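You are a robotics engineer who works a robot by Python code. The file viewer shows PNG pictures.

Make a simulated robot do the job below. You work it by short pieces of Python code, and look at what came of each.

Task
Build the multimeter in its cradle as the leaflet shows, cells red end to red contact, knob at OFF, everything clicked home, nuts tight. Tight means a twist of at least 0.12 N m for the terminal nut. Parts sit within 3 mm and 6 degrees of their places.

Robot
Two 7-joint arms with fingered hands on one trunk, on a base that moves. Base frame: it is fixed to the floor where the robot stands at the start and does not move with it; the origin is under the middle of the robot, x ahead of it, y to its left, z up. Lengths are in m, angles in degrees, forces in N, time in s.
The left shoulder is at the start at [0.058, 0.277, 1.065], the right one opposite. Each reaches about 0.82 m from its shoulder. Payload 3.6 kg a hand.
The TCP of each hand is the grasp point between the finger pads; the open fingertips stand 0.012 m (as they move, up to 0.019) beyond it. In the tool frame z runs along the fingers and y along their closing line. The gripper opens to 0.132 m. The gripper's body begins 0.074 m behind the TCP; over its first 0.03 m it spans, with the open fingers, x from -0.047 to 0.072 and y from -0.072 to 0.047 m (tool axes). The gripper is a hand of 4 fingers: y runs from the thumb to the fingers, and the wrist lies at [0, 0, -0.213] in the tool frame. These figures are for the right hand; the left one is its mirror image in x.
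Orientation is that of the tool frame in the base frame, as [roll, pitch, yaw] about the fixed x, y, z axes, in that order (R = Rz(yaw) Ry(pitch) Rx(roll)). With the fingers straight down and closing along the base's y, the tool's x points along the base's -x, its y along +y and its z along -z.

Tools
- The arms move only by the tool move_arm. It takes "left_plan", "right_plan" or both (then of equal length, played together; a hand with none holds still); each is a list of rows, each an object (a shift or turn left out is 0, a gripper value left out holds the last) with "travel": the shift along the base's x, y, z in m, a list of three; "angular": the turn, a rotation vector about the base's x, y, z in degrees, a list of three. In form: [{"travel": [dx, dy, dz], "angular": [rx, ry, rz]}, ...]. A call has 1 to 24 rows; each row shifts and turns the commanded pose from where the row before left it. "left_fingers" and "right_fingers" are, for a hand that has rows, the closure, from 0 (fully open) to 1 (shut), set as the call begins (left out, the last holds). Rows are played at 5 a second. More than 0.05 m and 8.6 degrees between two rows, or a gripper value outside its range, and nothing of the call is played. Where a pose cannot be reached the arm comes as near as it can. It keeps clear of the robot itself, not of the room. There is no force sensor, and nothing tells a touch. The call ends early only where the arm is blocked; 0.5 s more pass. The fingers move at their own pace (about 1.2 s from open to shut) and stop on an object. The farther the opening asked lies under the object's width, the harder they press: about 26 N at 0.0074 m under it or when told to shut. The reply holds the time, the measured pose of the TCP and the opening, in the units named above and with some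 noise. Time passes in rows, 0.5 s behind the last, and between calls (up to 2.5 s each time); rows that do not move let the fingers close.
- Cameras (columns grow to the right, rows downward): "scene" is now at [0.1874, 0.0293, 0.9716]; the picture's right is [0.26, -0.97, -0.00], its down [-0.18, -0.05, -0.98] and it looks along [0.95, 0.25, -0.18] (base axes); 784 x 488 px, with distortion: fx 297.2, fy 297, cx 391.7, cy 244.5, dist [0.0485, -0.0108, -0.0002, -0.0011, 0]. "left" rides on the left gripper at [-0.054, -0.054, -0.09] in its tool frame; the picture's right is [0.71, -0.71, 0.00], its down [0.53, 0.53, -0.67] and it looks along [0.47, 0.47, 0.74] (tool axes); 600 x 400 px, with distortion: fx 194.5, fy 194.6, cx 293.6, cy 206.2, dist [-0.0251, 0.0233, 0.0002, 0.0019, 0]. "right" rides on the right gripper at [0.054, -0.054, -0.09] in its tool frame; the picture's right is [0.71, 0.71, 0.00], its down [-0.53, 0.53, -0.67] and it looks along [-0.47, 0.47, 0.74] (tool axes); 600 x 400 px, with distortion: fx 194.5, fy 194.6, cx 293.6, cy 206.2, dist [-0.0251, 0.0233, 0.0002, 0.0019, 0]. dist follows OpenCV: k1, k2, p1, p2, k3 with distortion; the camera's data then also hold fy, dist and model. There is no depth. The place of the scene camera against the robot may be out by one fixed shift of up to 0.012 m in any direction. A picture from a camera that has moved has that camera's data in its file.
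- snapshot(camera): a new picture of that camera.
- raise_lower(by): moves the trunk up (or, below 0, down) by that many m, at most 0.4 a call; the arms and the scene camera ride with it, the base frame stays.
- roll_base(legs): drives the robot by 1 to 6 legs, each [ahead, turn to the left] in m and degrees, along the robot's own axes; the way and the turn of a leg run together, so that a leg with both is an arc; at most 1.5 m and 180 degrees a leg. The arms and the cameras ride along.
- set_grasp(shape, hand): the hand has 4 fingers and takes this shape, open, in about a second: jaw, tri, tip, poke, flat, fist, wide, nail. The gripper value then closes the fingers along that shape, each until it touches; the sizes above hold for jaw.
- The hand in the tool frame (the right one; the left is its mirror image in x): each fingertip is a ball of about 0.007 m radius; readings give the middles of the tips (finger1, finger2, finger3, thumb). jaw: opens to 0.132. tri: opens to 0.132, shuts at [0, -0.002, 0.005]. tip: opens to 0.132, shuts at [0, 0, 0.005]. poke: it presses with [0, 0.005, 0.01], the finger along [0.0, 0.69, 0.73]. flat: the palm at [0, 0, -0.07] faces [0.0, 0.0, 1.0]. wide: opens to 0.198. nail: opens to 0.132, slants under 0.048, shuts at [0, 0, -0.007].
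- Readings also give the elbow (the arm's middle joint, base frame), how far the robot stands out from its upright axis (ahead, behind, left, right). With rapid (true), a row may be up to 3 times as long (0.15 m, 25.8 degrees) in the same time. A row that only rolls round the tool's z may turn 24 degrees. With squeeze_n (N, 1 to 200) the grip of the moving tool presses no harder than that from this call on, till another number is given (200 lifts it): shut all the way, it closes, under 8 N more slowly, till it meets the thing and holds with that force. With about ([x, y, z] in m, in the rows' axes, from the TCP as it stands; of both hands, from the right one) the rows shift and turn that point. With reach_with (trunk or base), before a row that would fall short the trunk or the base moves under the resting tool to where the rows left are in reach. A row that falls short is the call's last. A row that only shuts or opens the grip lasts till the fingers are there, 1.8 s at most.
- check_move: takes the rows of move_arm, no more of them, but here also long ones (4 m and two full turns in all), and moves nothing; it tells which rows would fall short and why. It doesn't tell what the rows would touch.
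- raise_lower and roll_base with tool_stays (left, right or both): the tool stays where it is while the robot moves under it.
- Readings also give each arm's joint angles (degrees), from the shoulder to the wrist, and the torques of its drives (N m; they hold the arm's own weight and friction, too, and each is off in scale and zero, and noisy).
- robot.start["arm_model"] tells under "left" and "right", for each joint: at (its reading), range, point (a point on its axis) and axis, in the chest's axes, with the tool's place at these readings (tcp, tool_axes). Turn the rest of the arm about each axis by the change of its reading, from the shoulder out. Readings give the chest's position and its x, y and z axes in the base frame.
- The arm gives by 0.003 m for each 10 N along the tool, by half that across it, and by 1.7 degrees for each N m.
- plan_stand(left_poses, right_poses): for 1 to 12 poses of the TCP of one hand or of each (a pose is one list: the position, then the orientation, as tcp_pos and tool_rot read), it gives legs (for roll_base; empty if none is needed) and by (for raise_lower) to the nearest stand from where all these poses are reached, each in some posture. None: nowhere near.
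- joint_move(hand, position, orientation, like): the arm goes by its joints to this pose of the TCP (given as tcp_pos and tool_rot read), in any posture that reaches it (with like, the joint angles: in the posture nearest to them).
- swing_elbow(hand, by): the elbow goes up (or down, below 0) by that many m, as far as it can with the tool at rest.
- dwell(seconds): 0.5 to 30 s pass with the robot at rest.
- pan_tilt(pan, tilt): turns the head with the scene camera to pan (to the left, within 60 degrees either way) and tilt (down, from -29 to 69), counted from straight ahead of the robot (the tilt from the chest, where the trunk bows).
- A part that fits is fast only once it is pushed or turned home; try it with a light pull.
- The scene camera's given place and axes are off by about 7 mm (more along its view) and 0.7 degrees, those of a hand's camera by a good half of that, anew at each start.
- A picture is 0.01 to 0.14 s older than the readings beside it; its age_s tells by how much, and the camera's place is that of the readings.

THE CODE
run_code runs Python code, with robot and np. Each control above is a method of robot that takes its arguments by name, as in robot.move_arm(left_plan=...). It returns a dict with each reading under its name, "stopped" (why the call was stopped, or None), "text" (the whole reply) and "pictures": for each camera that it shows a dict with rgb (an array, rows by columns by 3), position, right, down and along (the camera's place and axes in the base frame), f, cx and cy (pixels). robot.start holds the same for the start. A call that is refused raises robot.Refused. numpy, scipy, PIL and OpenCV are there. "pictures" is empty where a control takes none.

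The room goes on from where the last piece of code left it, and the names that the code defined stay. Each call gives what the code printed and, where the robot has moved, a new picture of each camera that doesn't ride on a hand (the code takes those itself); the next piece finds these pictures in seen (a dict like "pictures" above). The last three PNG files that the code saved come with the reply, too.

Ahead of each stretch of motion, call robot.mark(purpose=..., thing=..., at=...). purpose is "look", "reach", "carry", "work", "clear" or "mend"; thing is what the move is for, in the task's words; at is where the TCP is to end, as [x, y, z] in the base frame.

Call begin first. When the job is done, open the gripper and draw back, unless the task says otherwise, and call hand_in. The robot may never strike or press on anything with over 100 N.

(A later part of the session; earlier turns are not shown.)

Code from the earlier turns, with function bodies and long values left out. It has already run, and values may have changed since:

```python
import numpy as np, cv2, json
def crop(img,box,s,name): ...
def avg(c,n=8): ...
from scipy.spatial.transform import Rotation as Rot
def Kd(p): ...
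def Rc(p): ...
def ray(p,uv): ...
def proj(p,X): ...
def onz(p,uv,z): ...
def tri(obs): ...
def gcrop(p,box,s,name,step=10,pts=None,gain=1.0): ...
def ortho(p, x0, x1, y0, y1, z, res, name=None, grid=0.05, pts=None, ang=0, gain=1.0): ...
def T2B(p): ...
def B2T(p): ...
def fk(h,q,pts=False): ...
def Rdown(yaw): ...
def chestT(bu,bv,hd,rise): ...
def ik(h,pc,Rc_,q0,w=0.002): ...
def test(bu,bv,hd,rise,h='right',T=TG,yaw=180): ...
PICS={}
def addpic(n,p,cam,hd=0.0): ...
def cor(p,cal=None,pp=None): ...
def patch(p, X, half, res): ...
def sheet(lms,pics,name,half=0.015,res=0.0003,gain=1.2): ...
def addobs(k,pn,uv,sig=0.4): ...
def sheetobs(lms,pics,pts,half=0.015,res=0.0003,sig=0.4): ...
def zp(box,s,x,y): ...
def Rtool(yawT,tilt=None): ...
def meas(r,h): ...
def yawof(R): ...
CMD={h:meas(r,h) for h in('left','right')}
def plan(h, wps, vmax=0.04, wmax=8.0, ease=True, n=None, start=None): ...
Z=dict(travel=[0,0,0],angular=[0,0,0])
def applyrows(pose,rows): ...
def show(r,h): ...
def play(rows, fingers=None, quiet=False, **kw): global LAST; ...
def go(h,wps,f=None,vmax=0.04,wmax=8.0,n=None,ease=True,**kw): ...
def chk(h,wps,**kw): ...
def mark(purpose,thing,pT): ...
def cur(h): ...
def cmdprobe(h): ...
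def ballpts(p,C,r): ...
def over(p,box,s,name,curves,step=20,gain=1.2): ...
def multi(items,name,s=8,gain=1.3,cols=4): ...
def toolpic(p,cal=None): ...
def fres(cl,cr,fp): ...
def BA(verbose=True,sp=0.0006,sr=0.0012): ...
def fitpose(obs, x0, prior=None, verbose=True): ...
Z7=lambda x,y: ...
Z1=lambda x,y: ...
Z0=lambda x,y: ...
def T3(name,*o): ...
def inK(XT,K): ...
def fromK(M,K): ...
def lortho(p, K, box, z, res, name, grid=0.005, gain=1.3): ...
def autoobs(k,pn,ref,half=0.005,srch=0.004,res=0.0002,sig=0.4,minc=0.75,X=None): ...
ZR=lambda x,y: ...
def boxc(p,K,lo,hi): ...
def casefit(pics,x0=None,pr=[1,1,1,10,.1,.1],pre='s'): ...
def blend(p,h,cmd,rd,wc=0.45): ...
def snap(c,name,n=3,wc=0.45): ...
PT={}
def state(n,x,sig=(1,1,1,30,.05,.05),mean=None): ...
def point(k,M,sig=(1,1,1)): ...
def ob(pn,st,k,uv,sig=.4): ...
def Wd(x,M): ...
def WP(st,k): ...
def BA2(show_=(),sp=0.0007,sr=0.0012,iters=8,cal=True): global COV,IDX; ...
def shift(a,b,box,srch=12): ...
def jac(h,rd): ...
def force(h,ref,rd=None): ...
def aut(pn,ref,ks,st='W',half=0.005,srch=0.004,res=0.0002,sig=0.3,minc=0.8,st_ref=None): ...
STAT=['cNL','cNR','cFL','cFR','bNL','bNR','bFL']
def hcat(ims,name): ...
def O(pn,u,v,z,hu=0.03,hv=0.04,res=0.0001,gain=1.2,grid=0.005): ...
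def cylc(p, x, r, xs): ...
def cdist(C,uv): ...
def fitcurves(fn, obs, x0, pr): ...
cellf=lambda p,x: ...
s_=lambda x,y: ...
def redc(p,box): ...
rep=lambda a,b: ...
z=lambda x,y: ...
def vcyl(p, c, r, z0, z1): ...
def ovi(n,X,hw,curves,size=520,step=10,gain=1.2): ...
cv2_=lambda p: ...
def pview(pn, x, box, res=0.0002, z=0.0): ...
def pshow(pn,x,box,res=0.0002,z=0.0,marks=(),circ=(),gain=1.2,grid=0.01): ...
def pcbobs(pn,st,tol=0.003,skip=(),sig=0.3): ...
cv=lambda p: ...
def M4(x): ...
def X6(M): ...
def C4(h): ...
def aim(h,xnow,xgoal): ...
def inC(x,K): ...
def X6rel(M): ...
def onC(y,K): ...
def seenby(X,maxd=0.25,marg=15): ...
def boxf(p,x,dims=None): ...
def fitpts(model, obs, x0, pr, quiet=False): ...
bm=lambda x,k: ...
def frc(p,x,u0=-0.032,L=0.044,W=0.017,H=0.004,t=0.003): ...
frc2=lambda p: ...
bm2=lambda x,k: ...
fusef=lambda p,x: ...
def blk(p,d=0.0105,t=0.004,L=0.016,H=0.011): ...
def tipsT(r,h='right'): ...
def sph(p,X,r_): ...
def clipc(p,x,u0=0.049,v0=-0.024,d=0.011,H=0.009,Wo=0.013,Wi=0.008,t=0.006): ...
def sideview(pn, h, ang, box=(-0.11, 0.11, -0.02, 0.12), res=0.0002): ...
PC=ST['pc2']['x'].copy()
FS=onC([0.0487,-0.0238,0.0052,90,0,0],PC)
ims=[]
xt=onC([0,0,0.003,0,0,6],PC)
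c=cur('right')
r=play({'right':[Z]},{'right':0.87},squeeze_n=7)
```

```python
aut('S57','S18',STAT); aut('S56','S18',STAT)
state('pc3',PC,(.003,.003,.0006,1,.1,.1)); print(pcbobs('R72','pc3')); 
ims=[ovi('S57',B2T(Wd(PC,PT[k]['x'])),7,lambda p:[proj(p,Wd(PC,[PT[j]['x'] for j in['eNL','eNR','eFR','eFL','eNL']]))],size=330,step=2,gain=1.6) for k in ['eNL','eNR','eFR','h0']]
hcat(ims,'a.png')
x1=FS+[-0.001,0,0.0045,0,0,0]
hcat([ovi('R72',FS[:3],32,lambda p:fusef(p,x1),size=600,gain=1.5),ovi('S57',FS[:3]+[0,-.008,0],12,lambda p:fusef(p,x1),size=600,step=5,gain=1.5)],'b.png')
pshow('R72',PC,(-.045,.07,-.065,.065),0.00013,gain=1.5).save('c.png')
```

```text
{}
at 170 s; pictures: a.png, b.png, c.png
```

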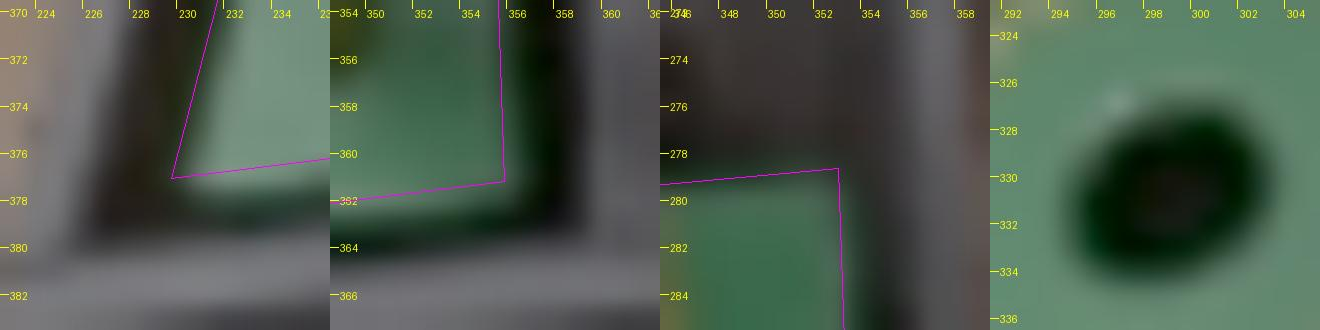

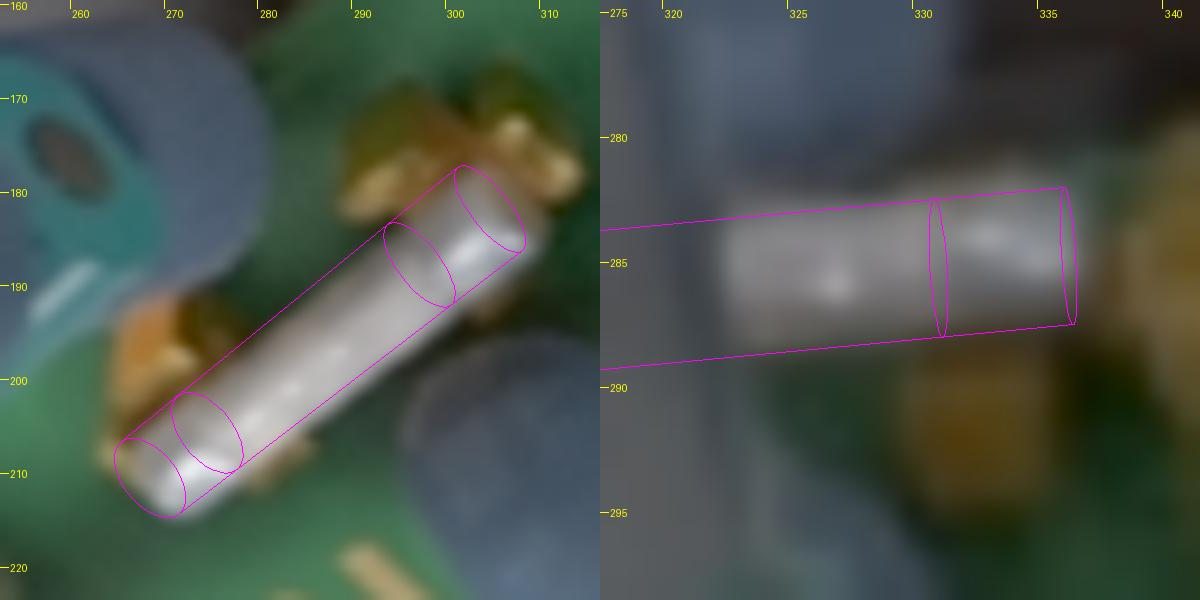

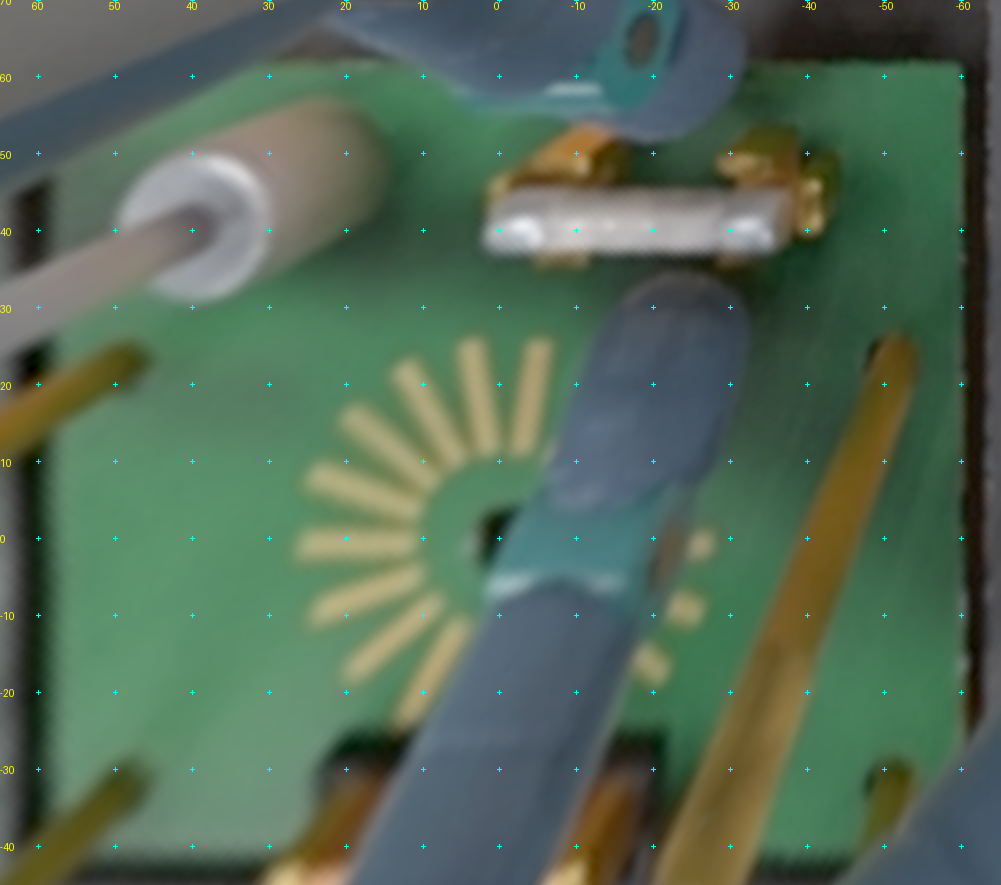

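```python
c=cur('right'); Rf=Rtool(225.7,(-5,-15.5,0)); h0=B2T(Wd(PC,[0.019,-0.0475,0])); print(h0)
mark('work','fuse',(h0[0],h0[1],0.845))
wps=[(c+[0,0,0.022],None),(c+[-0.003,-0.003,0.055],None),((h0[0],h0[1],0.912),Rf)]
chk('right',wps)
r=go('right',wps,vmax=0.025,squeeze_n=200)
r=robot.set_grasp(shape='flat',hand='right'); LAST=r; show(r,'right'); print(r['right_fingertips']); print(tipsT(r))
p=snap('right','R73'); s=snap('scene','S58')
gcrop(p,(60,0,540,330),2.6,'a.png',20,gain=1.3); gcrop(s,(195,160,395,400),4,'b.png',10,gain=1.3)
```

```text
[0.5086 0.1054 0.8223]
every row is in reach
right fingertips at the last pose, as now bent (base frame): [[0.43, 0.109, 0.907], [0.473, 0.196, 0.903], [0.534, 0.264, 0.929], [0.498, 0.179, 0.911]]
t172.8 right T[0.5096 0.1061 0.9103] yaw -133.4 err mm [ 0.9  0.7 -1.7] deg [ 0.01 -0.33 -0.05] open 0.0186 stop None
   q [66.6, 26.1, -82.6, 115.6, 56.6, -99.7, -8.1] tq [10.31, 2.64, 6.35, 2.89, -0.25, -0.05, 0.28]
t173.7 right T[0.5097 0.106  0.9103] yaw -133.1 err mm [ 1.1  0.6 -1.7] deg [ 0.01 -0.47  0.23] open 0.0004 stop None
   q [66.6, 26.1, -82.6, 115.6, 56.7, -99.7, -8.2] tq [10.81, 3.75, 6.17, 2.53, -0.19, 0.04, 0.24]
[[0.0195, 0.0005, 0.0128], [-0.0003, 0.0209, 0.0132], [-0.0272, -0.0005, 0.0144], [0.0003, 0.0165, -0.0026]]
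[[0.4997 0.0912 0.8954]
 [0.4993 0.1194 0.8923]
 [0.5325 0.1241 0.9002]
 [0.4976 0.1173 0.9085]]
at 174 s; pictures: scene, a.png, b.png
```

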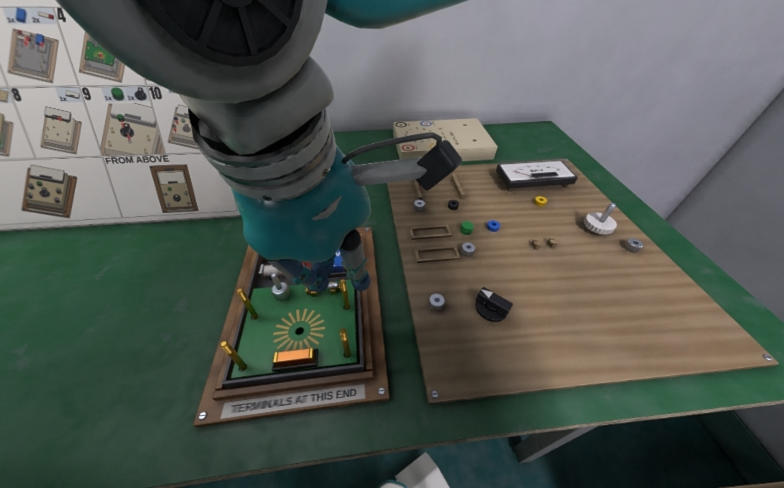

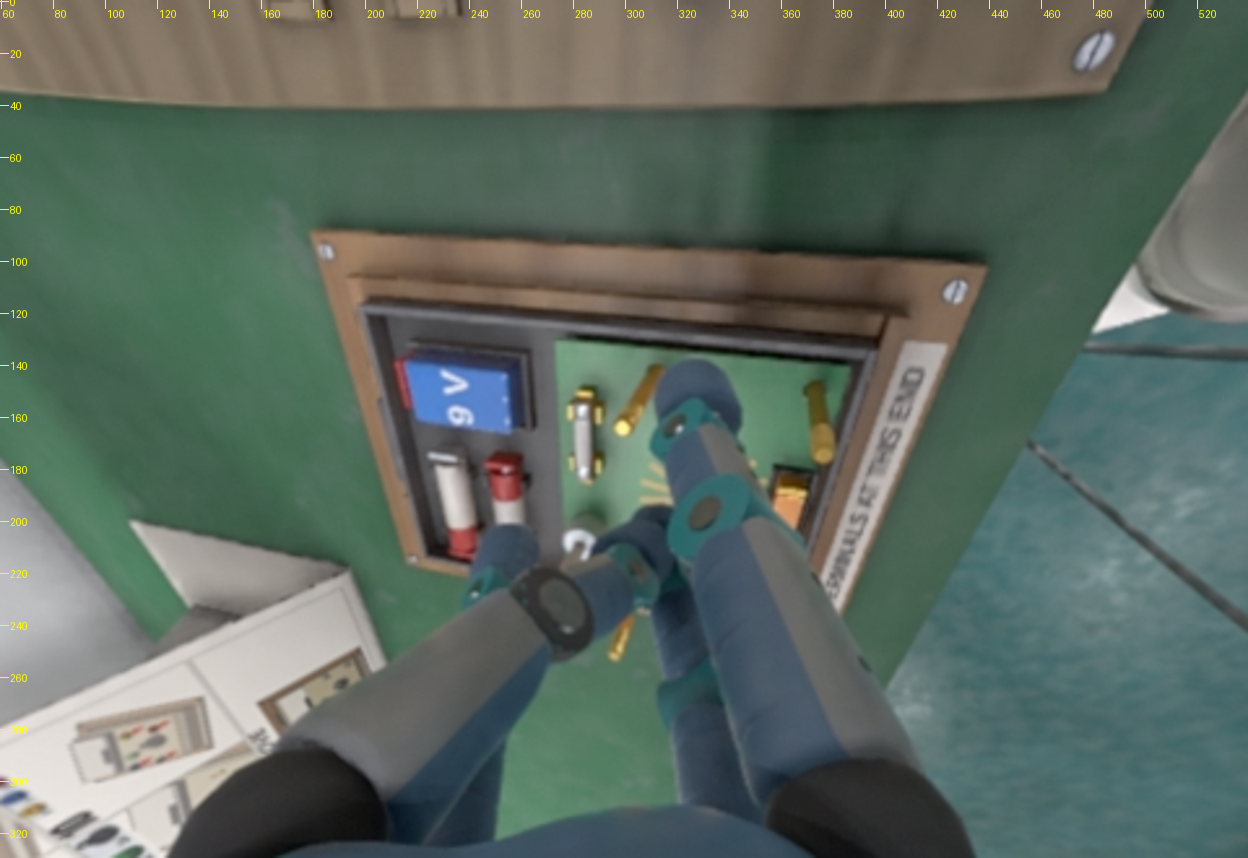

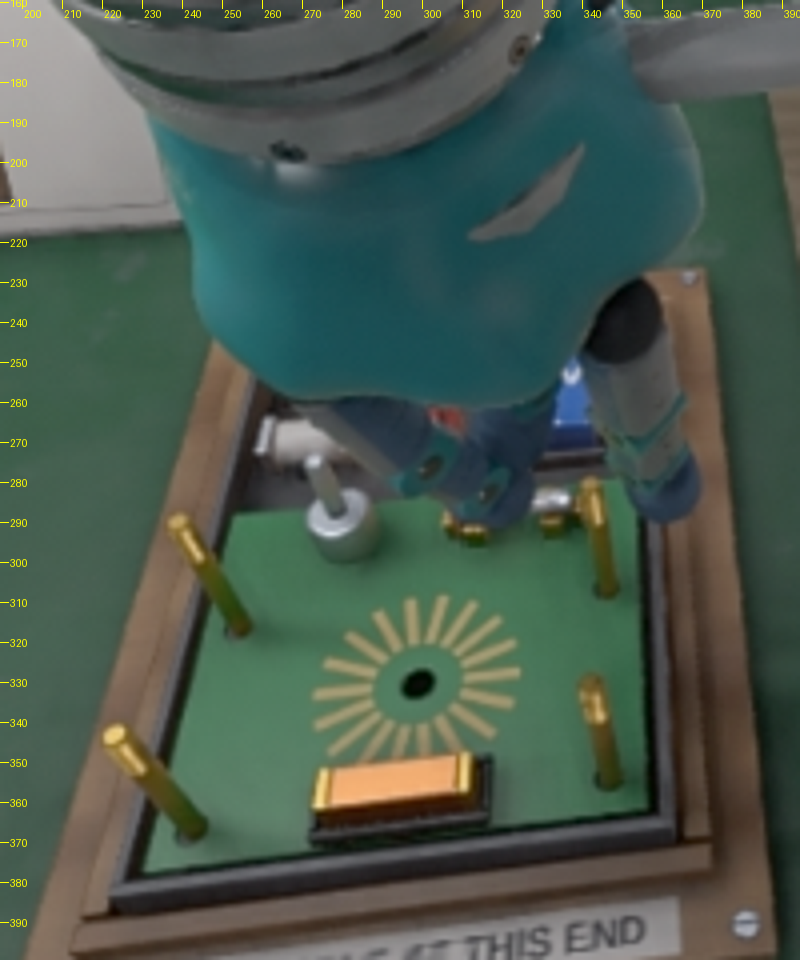

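```python
r=robot.dwell(seconds=0.5); LAST=r; print(r['right_fingertips']); tp=tipsT(r); print(tp)
p=snap('right','R74'); over(cor('R74'),(160,80,480,330),3.6,'a.png',[sph(cor('R74'),X,.007) for X in tp],20,1.3)
```

```text
[[0.0116, 0.0001, 0.0113], [-0.0003, 0.0209, 0.0132], [-0.0196, 0.0001, 0.0131], [0.0003, 0.0165, -0.0026]]
[[0.505  0.0967 0.8979]
 [0.4994 0.1194 0.8923]
 [0.5266 0.1191 0.9003]
 [0.4977 0.1173 0.9085]]
at 174 s; pictures: scene, a.png
```

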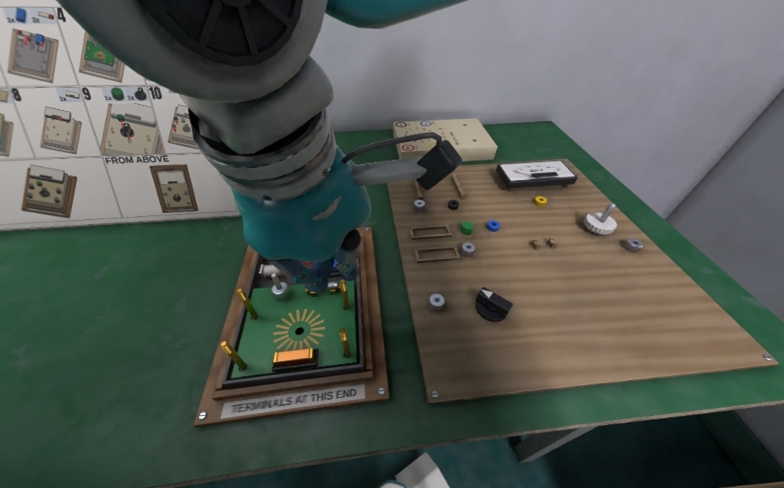

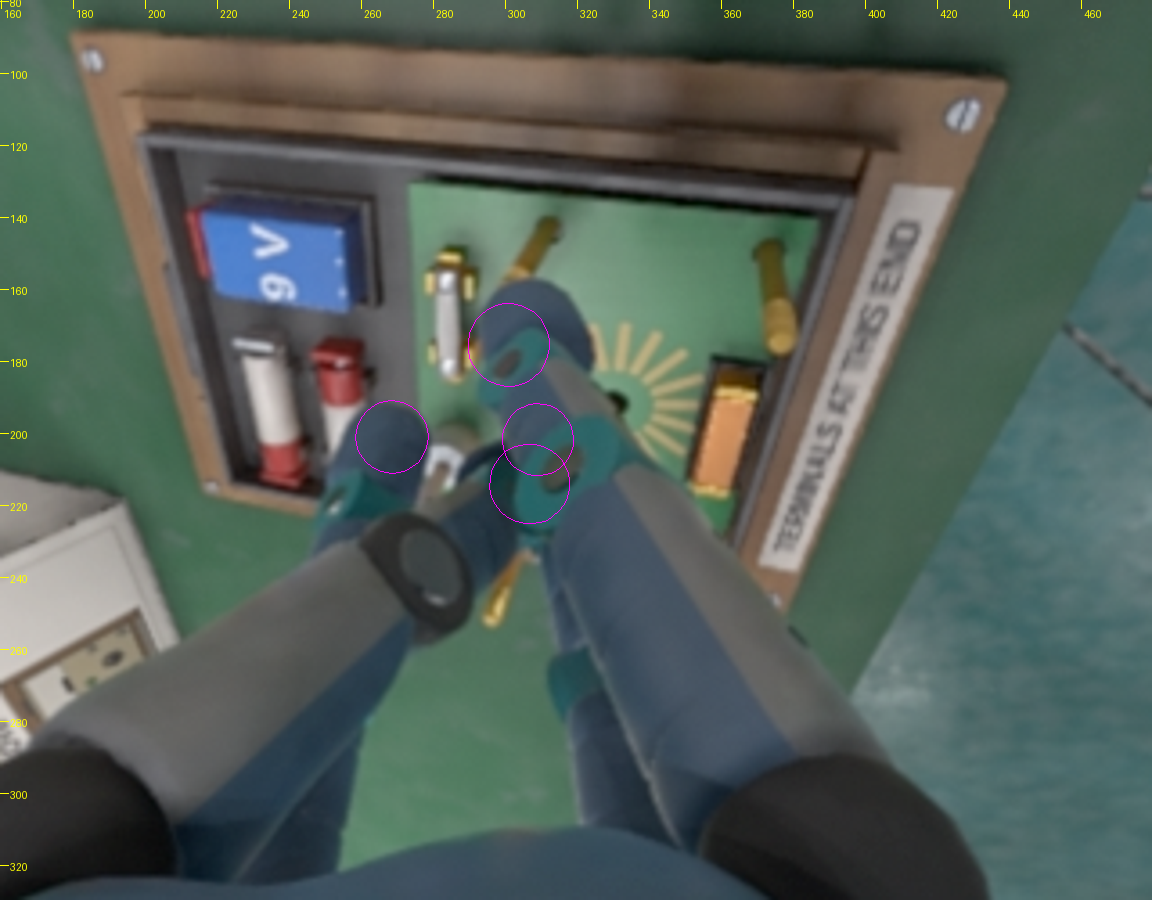

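```python
r=robot.set_grasp(shape='tip',hand='right'); LAST=r; print(r['right_fingertips'])
FU=FS+[-0.001,-0.0003,0.005,0,0,0]
Rp=Rtool(270.7,(0,-13,0)); tt=np.array([0,-0.028,0.005])
def tcp_for(tipT,R,t): return B2T(T2B(tipT)-R@t)
pT=tcp_for(FU[:3]+[0,0,0.0032+0.007+0.012],Rp,tt); print(pT)
mark('work','fuse',pT-[0,0,0.02])
wps=[((pT[0],pT[1],0.893),Rp),(pT,None)]
chk('right',wps)
r=go('right',wps,f=0.68,vmax=0.012); print(r['right_fingertips']); tp=tipsT(r); print(tp,FU)
p=snap('right','R75'); s=snap('scene','S59')
over(cor('R75'),(160,60,460,300),3.8,'a.png',[sph(cor('R75'),X,.007) for X in tp]+fusef(cor('R75'),FU),20,1.3)
over(cor('S59'),(215,220,385,390),5,'b.png',[sph(cor('S59'),X,.007) for X in tp]+fusef(cor('S59'),FU),10,1.3)
```

```text
[[0.0909, 0.0003, -0.0053], [0.0003, 0.07, 0.006], [-0.0895, 0.0002, -0.0043], [0.0001, -0.0678, 0.0079]]
[0.5086 0.1288 0.8532]
every row is in reach
right fingertips at the last pose, as now bent (base frame): [[0.496, 0.12, 0.858], [0.414, 0.198, 0.831], [0.464, 0.299, 0.857], [0.548, 0.222, 0.86]]
t177.6 right T[0.5083 0.1299 0.8527] yaw -89.0 err mm [-0.4  1.  -0.5] deg [0.16 0.1  0.32] open 0.0423 stop None
   q [68.5, 24.3, -92.8, 107.9, 53.7, -82.4, -52.0] tq [11.23, 2.52, 6.4, 1.99, -0.22, 0.16, 0.24]
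[[0.0951, -0.0004, -0.008], [0.0004, 0.0266, 0.0048], [-0.0936, -0.0004, -0.0069], [0.0007, -0.028, 0.0048]]
[[0.5085 0.0348 0.8606]
 [0.4834 0.129  0.8421]
 [0.5055 0.2234 0.8595]
 [0.5366 0.1297 0.8543]] [ 0.537   0.1292  0.8325 90.6622  0.0508  0.0219]
at 178 s; pictures: scene, a.png, b.png
```

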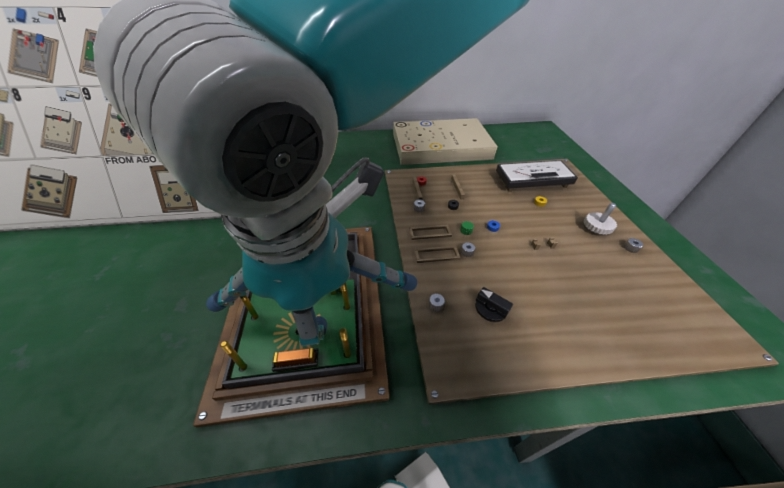

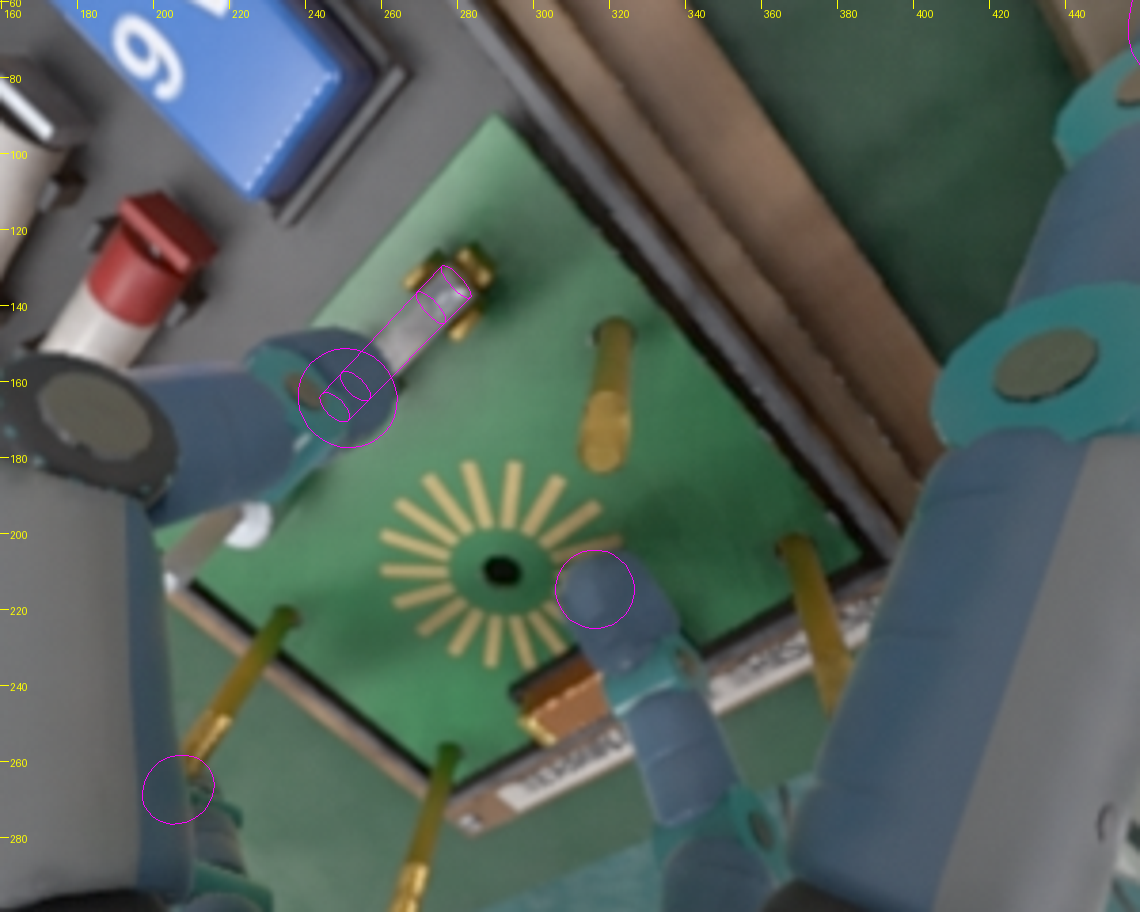

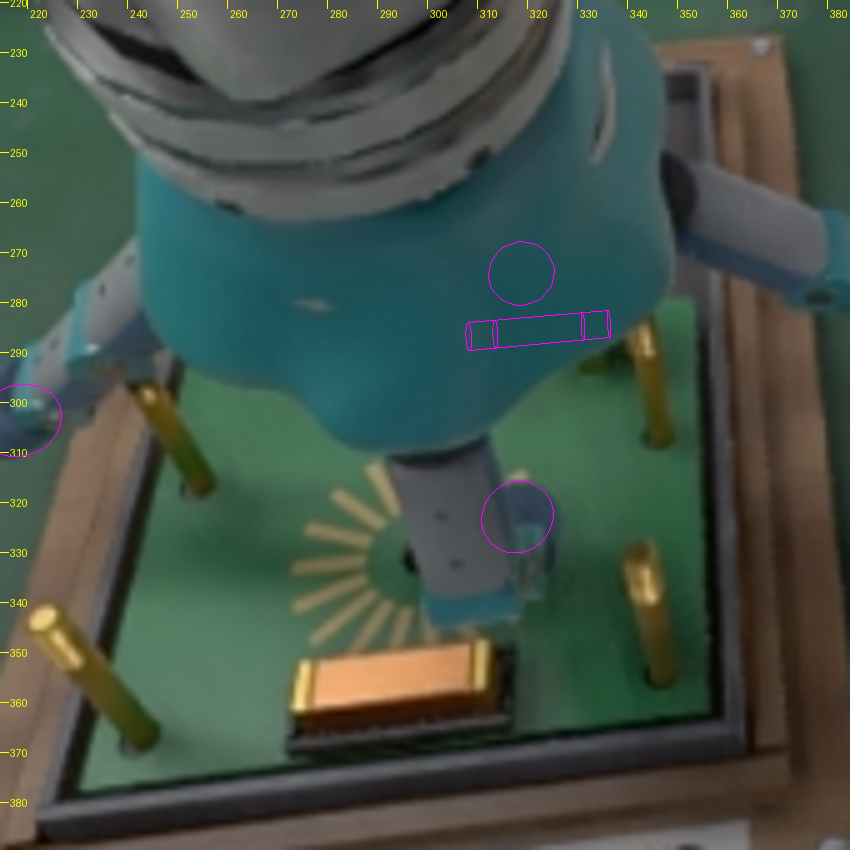

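```python
ref=LAST
tt=np.array([0.0005,-0.028,0.0048]); base=FU[:3]+[0.0006,-0.0008,0]
def pose_press(dz,al): 
    R=Rot.from_euler('z',5,degrees=True).as_matrix()@Rtool(270.7,(0,-al,0)); return (tcp_for(base+[0,0,0.0102-dz],R,tt),R)
rows=plan('right',[pose_press(-0.001,13.5)],n=3,ease=False); st=applyrows(CMD['right'],rows)
rows+=plan('right',[pose_press(0.008,11)],n=4,ease=False,start=st)
r=play({'right':rows}); force('right',ref); print(r['right_fingertips']); tp=tipsT(r); print(tp)
p=snap('right','R76',wc=0.1); s=snap('scene','S60')
over(cor('R76'),(160,60,460,300),3.8,'a.png',fusef(cor('R76'),FU),20,1.3)
gcrop(s,(215,250,385,390),5,'b.png',10,gain=1.3)
```

```text
t179.5 right T[0.5081 0.1281 0.8384] yaw -83.9 err mm [-1.3  2.   4.4] deg [ 0.35 -0.17  0.41] open 0.043 stop None
   q [67.7, 25.1, -94.2, 106.5, 53.4, -78.2, -58.1] tq [7.5, 3.36, 3.35, 1.31, 0.07, 0.54, 0.27]
   force by hand N [  0.1  -0.2 -11.6] Nm [0.15 0.02 0.01]
[[0.0951, -0.0004, -0.008], [0.0005, 0.026, 0.0036], [-0.0936, -0.0004, -0.0069], [0.0007, -0.028, 0.0048]]
[[0.517  0.0334 0.846 ]
 [0.4835 0.125  0.8298]
 [0.4972 0.221  0.8456]
 [0.5364 0.1304 0.8391]]
at 179 s; pictures: scene, a.png, b.png
```

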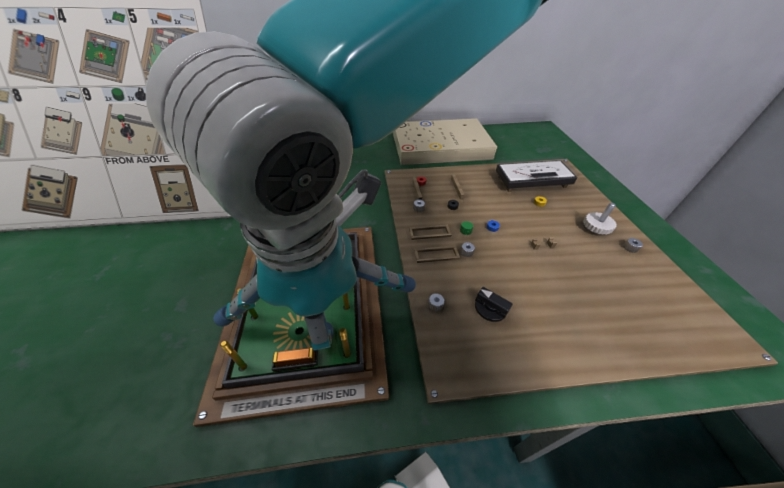

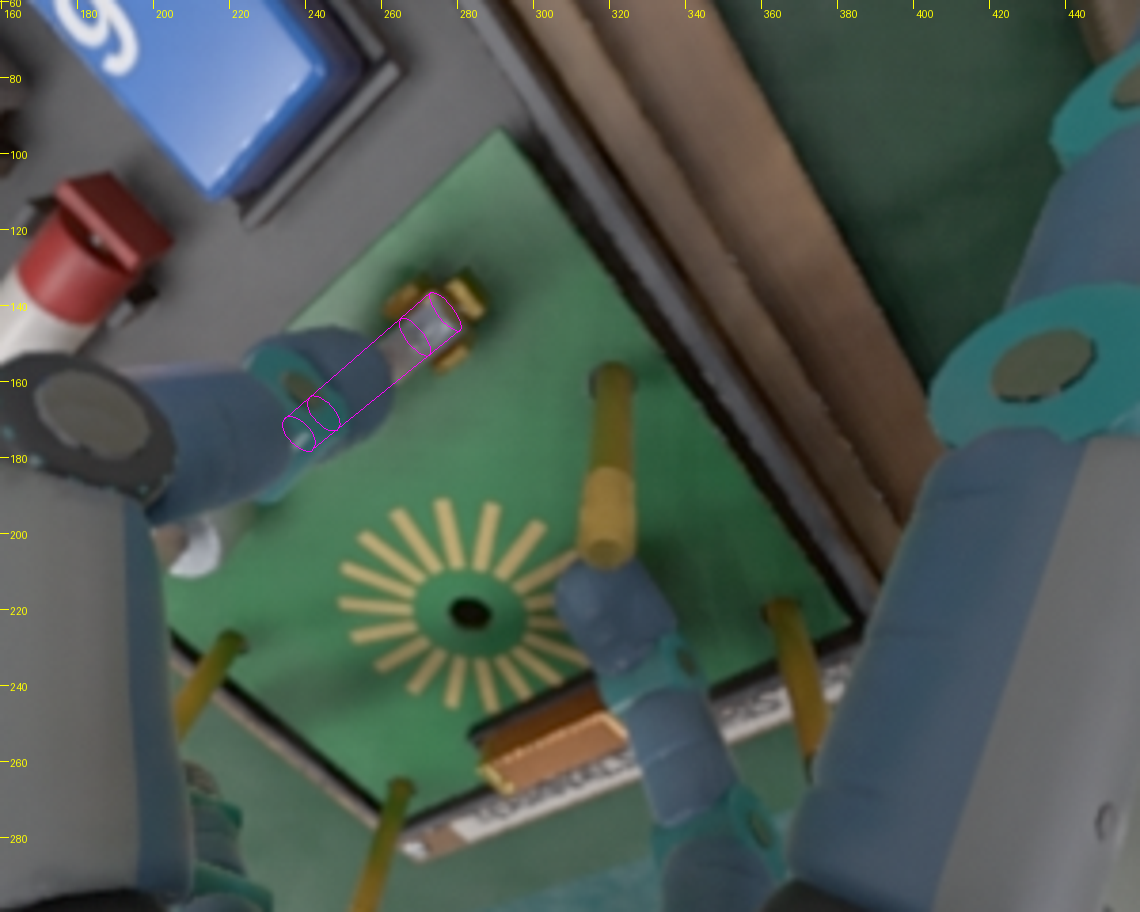

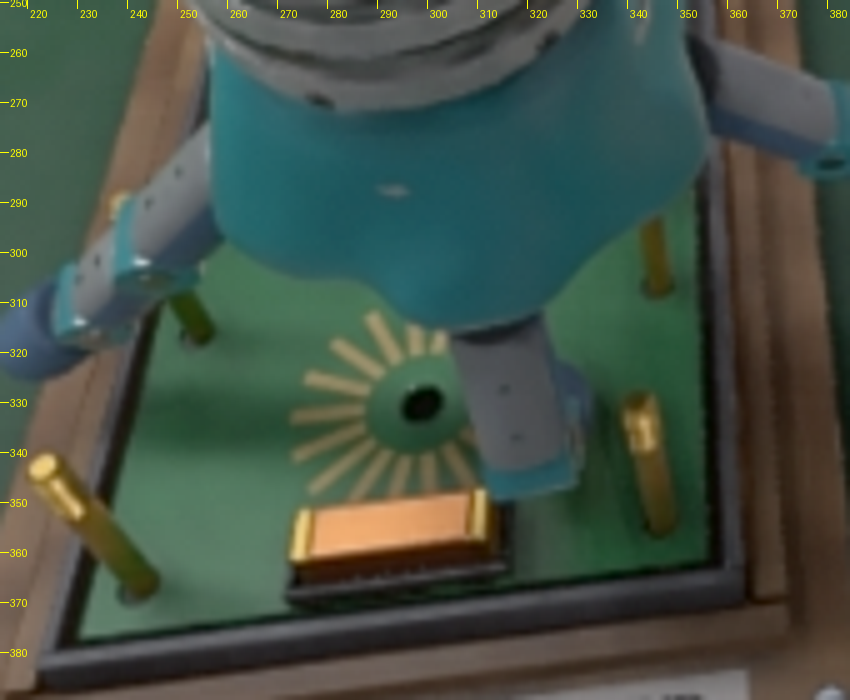

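```python
r=go('right',[pose_press(0.0135,8)],n=3,ease=False); force('right',ref); print(r['right_fingertips']); tp=tipsT(r); print(tp)
p=snap('right','R77',wc=0.1); s=snap('scene','S61')
hcat([ovi(n,FS[:3]+[0,-.008,0],25,lambda p:fusef(p,FS+[-.0008,-.0004,0,0,0,0]),size=520,gain=1.5) for n in['R75','R76','R77']],'a.png')
gcrop(s,(215,250,385,390),5,'b.png',10,gain=1.3)
```

```text
t180.6 right T[0.51   0.1286 0.8385] yaw -83.8 err mm [0.6 2.5 8.5] deg [ 0.34 -0.37  0.51] open 0.0408 stop None
   q [67.5, 25.9, -93.1, 105.2, 56.4, -76.5, -61.0] tq [4.93, 1.39, 1.36, 1.58, 0.48, 1.19, 0.31]
   force by hand N [ -2.9   1.4 -19.5] Nm [ 0.15 -0.04 -0.04]
[[0.0951, -0.0004, -0.008], [0.0002, 0.0266, 0.005], [-0.0936, -0.0004, -0.0069], [-0.0003, -0.0271, 0.0054]]
[[0.5195 0.0339 0.8461]
 [0.4846 0.1256 0.8297]
 [0.4993 0.2215 0.8457]
 [0.5374 0.1319 0.8371]]
at 181 s; pictures: scene, a.png, b.png
```

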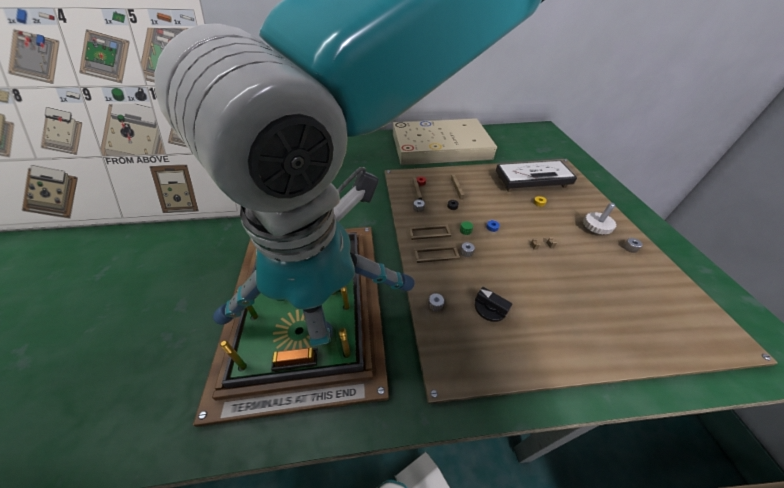

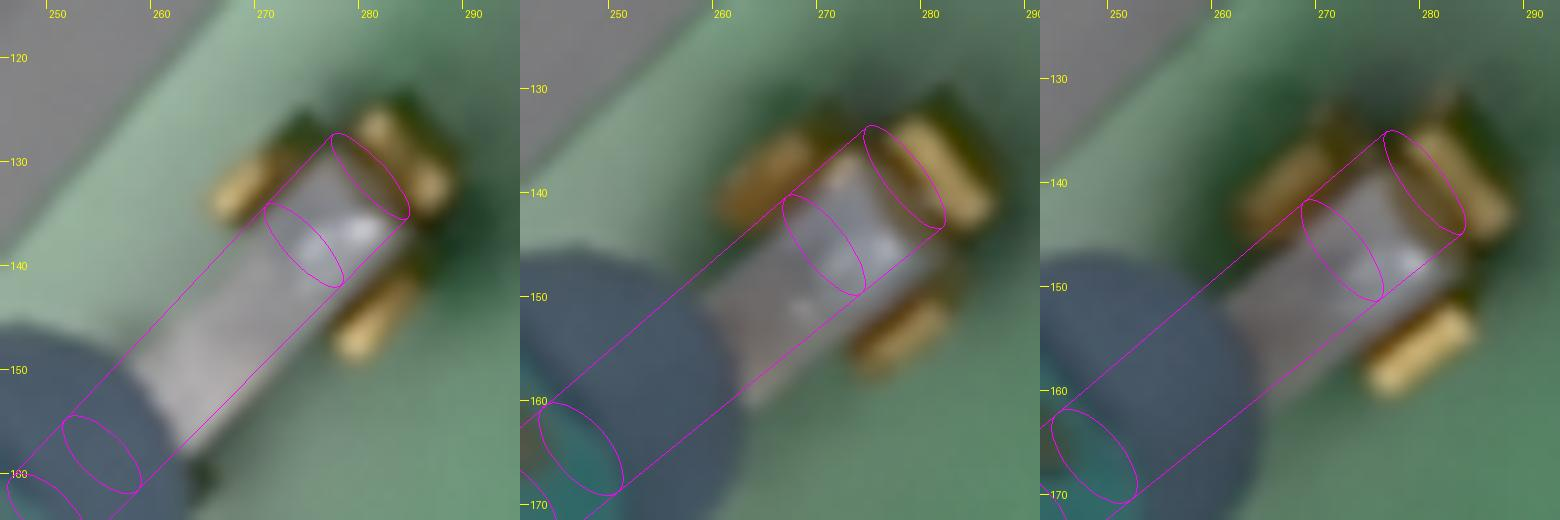

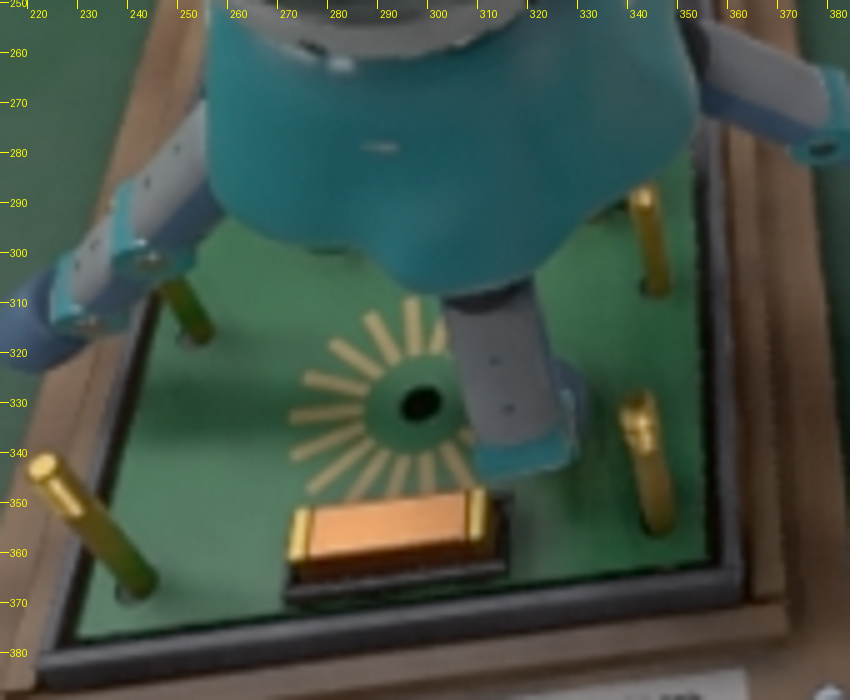

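```python
X=[0.6225,-0.271,0.825]
print(seenby(X,0.3))
cvr=lambda p:vcyl(p,X,0.0195,0.813,0.824)+vcyl(p,X,0.003,0.824,0.853)
L=[('S54',26),('R13',45),('R21',70),('R56',60)]
hcat([ovi(n,X,hw,None,size=400,gain=1.3) for n,hw in L],'a.png')
hcat([ovi(n,X,hw,cvr,size=400,gain=1.3) for n,hw in L],'b.png')
hcat([ovi(n,X,hw,None,size=400,gain=1.3) for n,hw in [('S0',20),('R4',45),('R23',70),('R58',60)]],'c.png')
```

```text
[('R13', np.float64(0.188)), ('R20', np.float64(0.189)), ('R21', np.float64(0.159)), ('R22', np.float64(0.183)), ('R23', np.float64(0.167)), ('R24', np.float64(0.167)), ('R25', np.float64(0.167)), ('R26', np.float64(0.184)), ('R35', np.float64(0.14)), ('R45', np.float64(0.229)), ('R49', np.float64(0.229)), ('R56', np.float64(0.199)), ('R57', np.float64(0.187)), ('R58', np.float64(0.199))]
at 181 s; pictures: a.png, b.png, c.png
```

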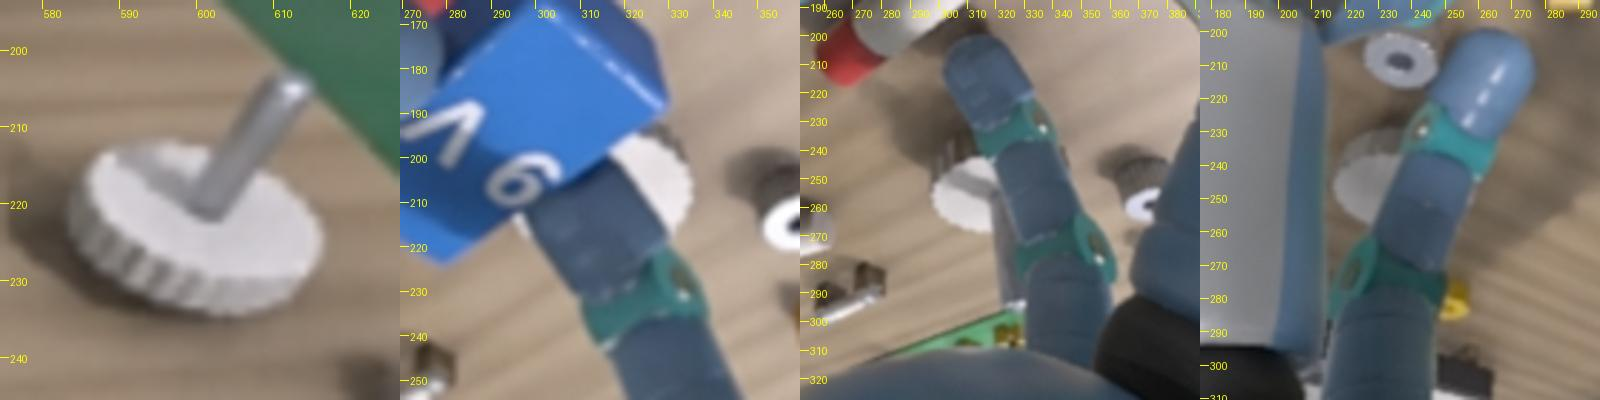

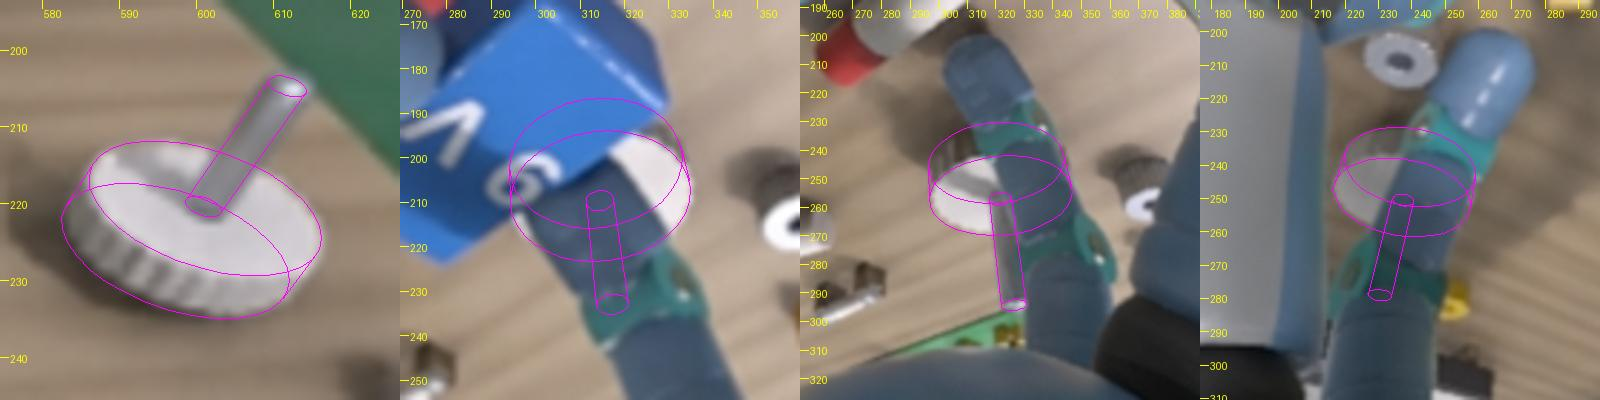

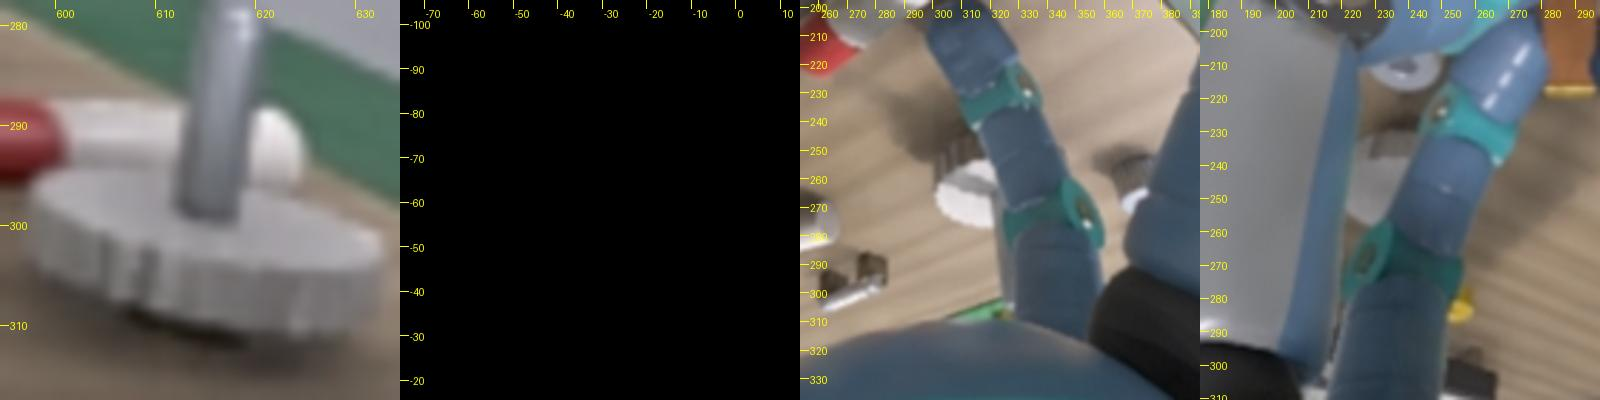

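```python
c=cur('right'); mark('clear','fuse',c+[0,0,0.065])
r=go('right',[(c+[0,0.001,0.025],None),(c+[0.0,0.001,0.05],Rtool(275,(0,-3,0))),(c+[0.003,-0.008,0.066],Rtool(272))],vmax=0.016)
p=snap('right','R78'); s=snap('scene','S62'); aut('S62','S18',STAT); print(aut('R78','R45',STAT,minc=.7)); BA2()
F0=FS+[-.0008,0.0002,0,0,0,0]
hcat([ovi('R78',FS[:3],25,lambda p:fusef(p,F0),size=520,gain=1.5),ovi('R78',FS[:3],25,None,size=520,gain=1.5)],'a.png')
hcat([ovi('S62',FS[:3],22,lambda p:fusef(p,F0),size=520,gain=1.5),ovi('S62',FS[:3],22,None,size=520,gain=1.5),ovi('S58',FS[:3],22,None,size=520,gain=1.5)],'b.png')
```

```text
t182.5 right T[0.5128 0.119  0.8968] yaw -87.6 err mm [0.4 0.9 0.8] deg [ 0.2  -0.09  0.4 ] open 0.0414 stop None
   q [70.4, 32.7, -85.6, 110.1, 70.5, -78.1, -63.9] tq [11.59, 4.35, 6.61, 2.3, -0.04, 0.13, 0.31]
{'cNL': [-1.4, 1.4], 'cNR': [-2.0, -0.1]}
at 182 s; pictures: scene, a.png, b.png
```

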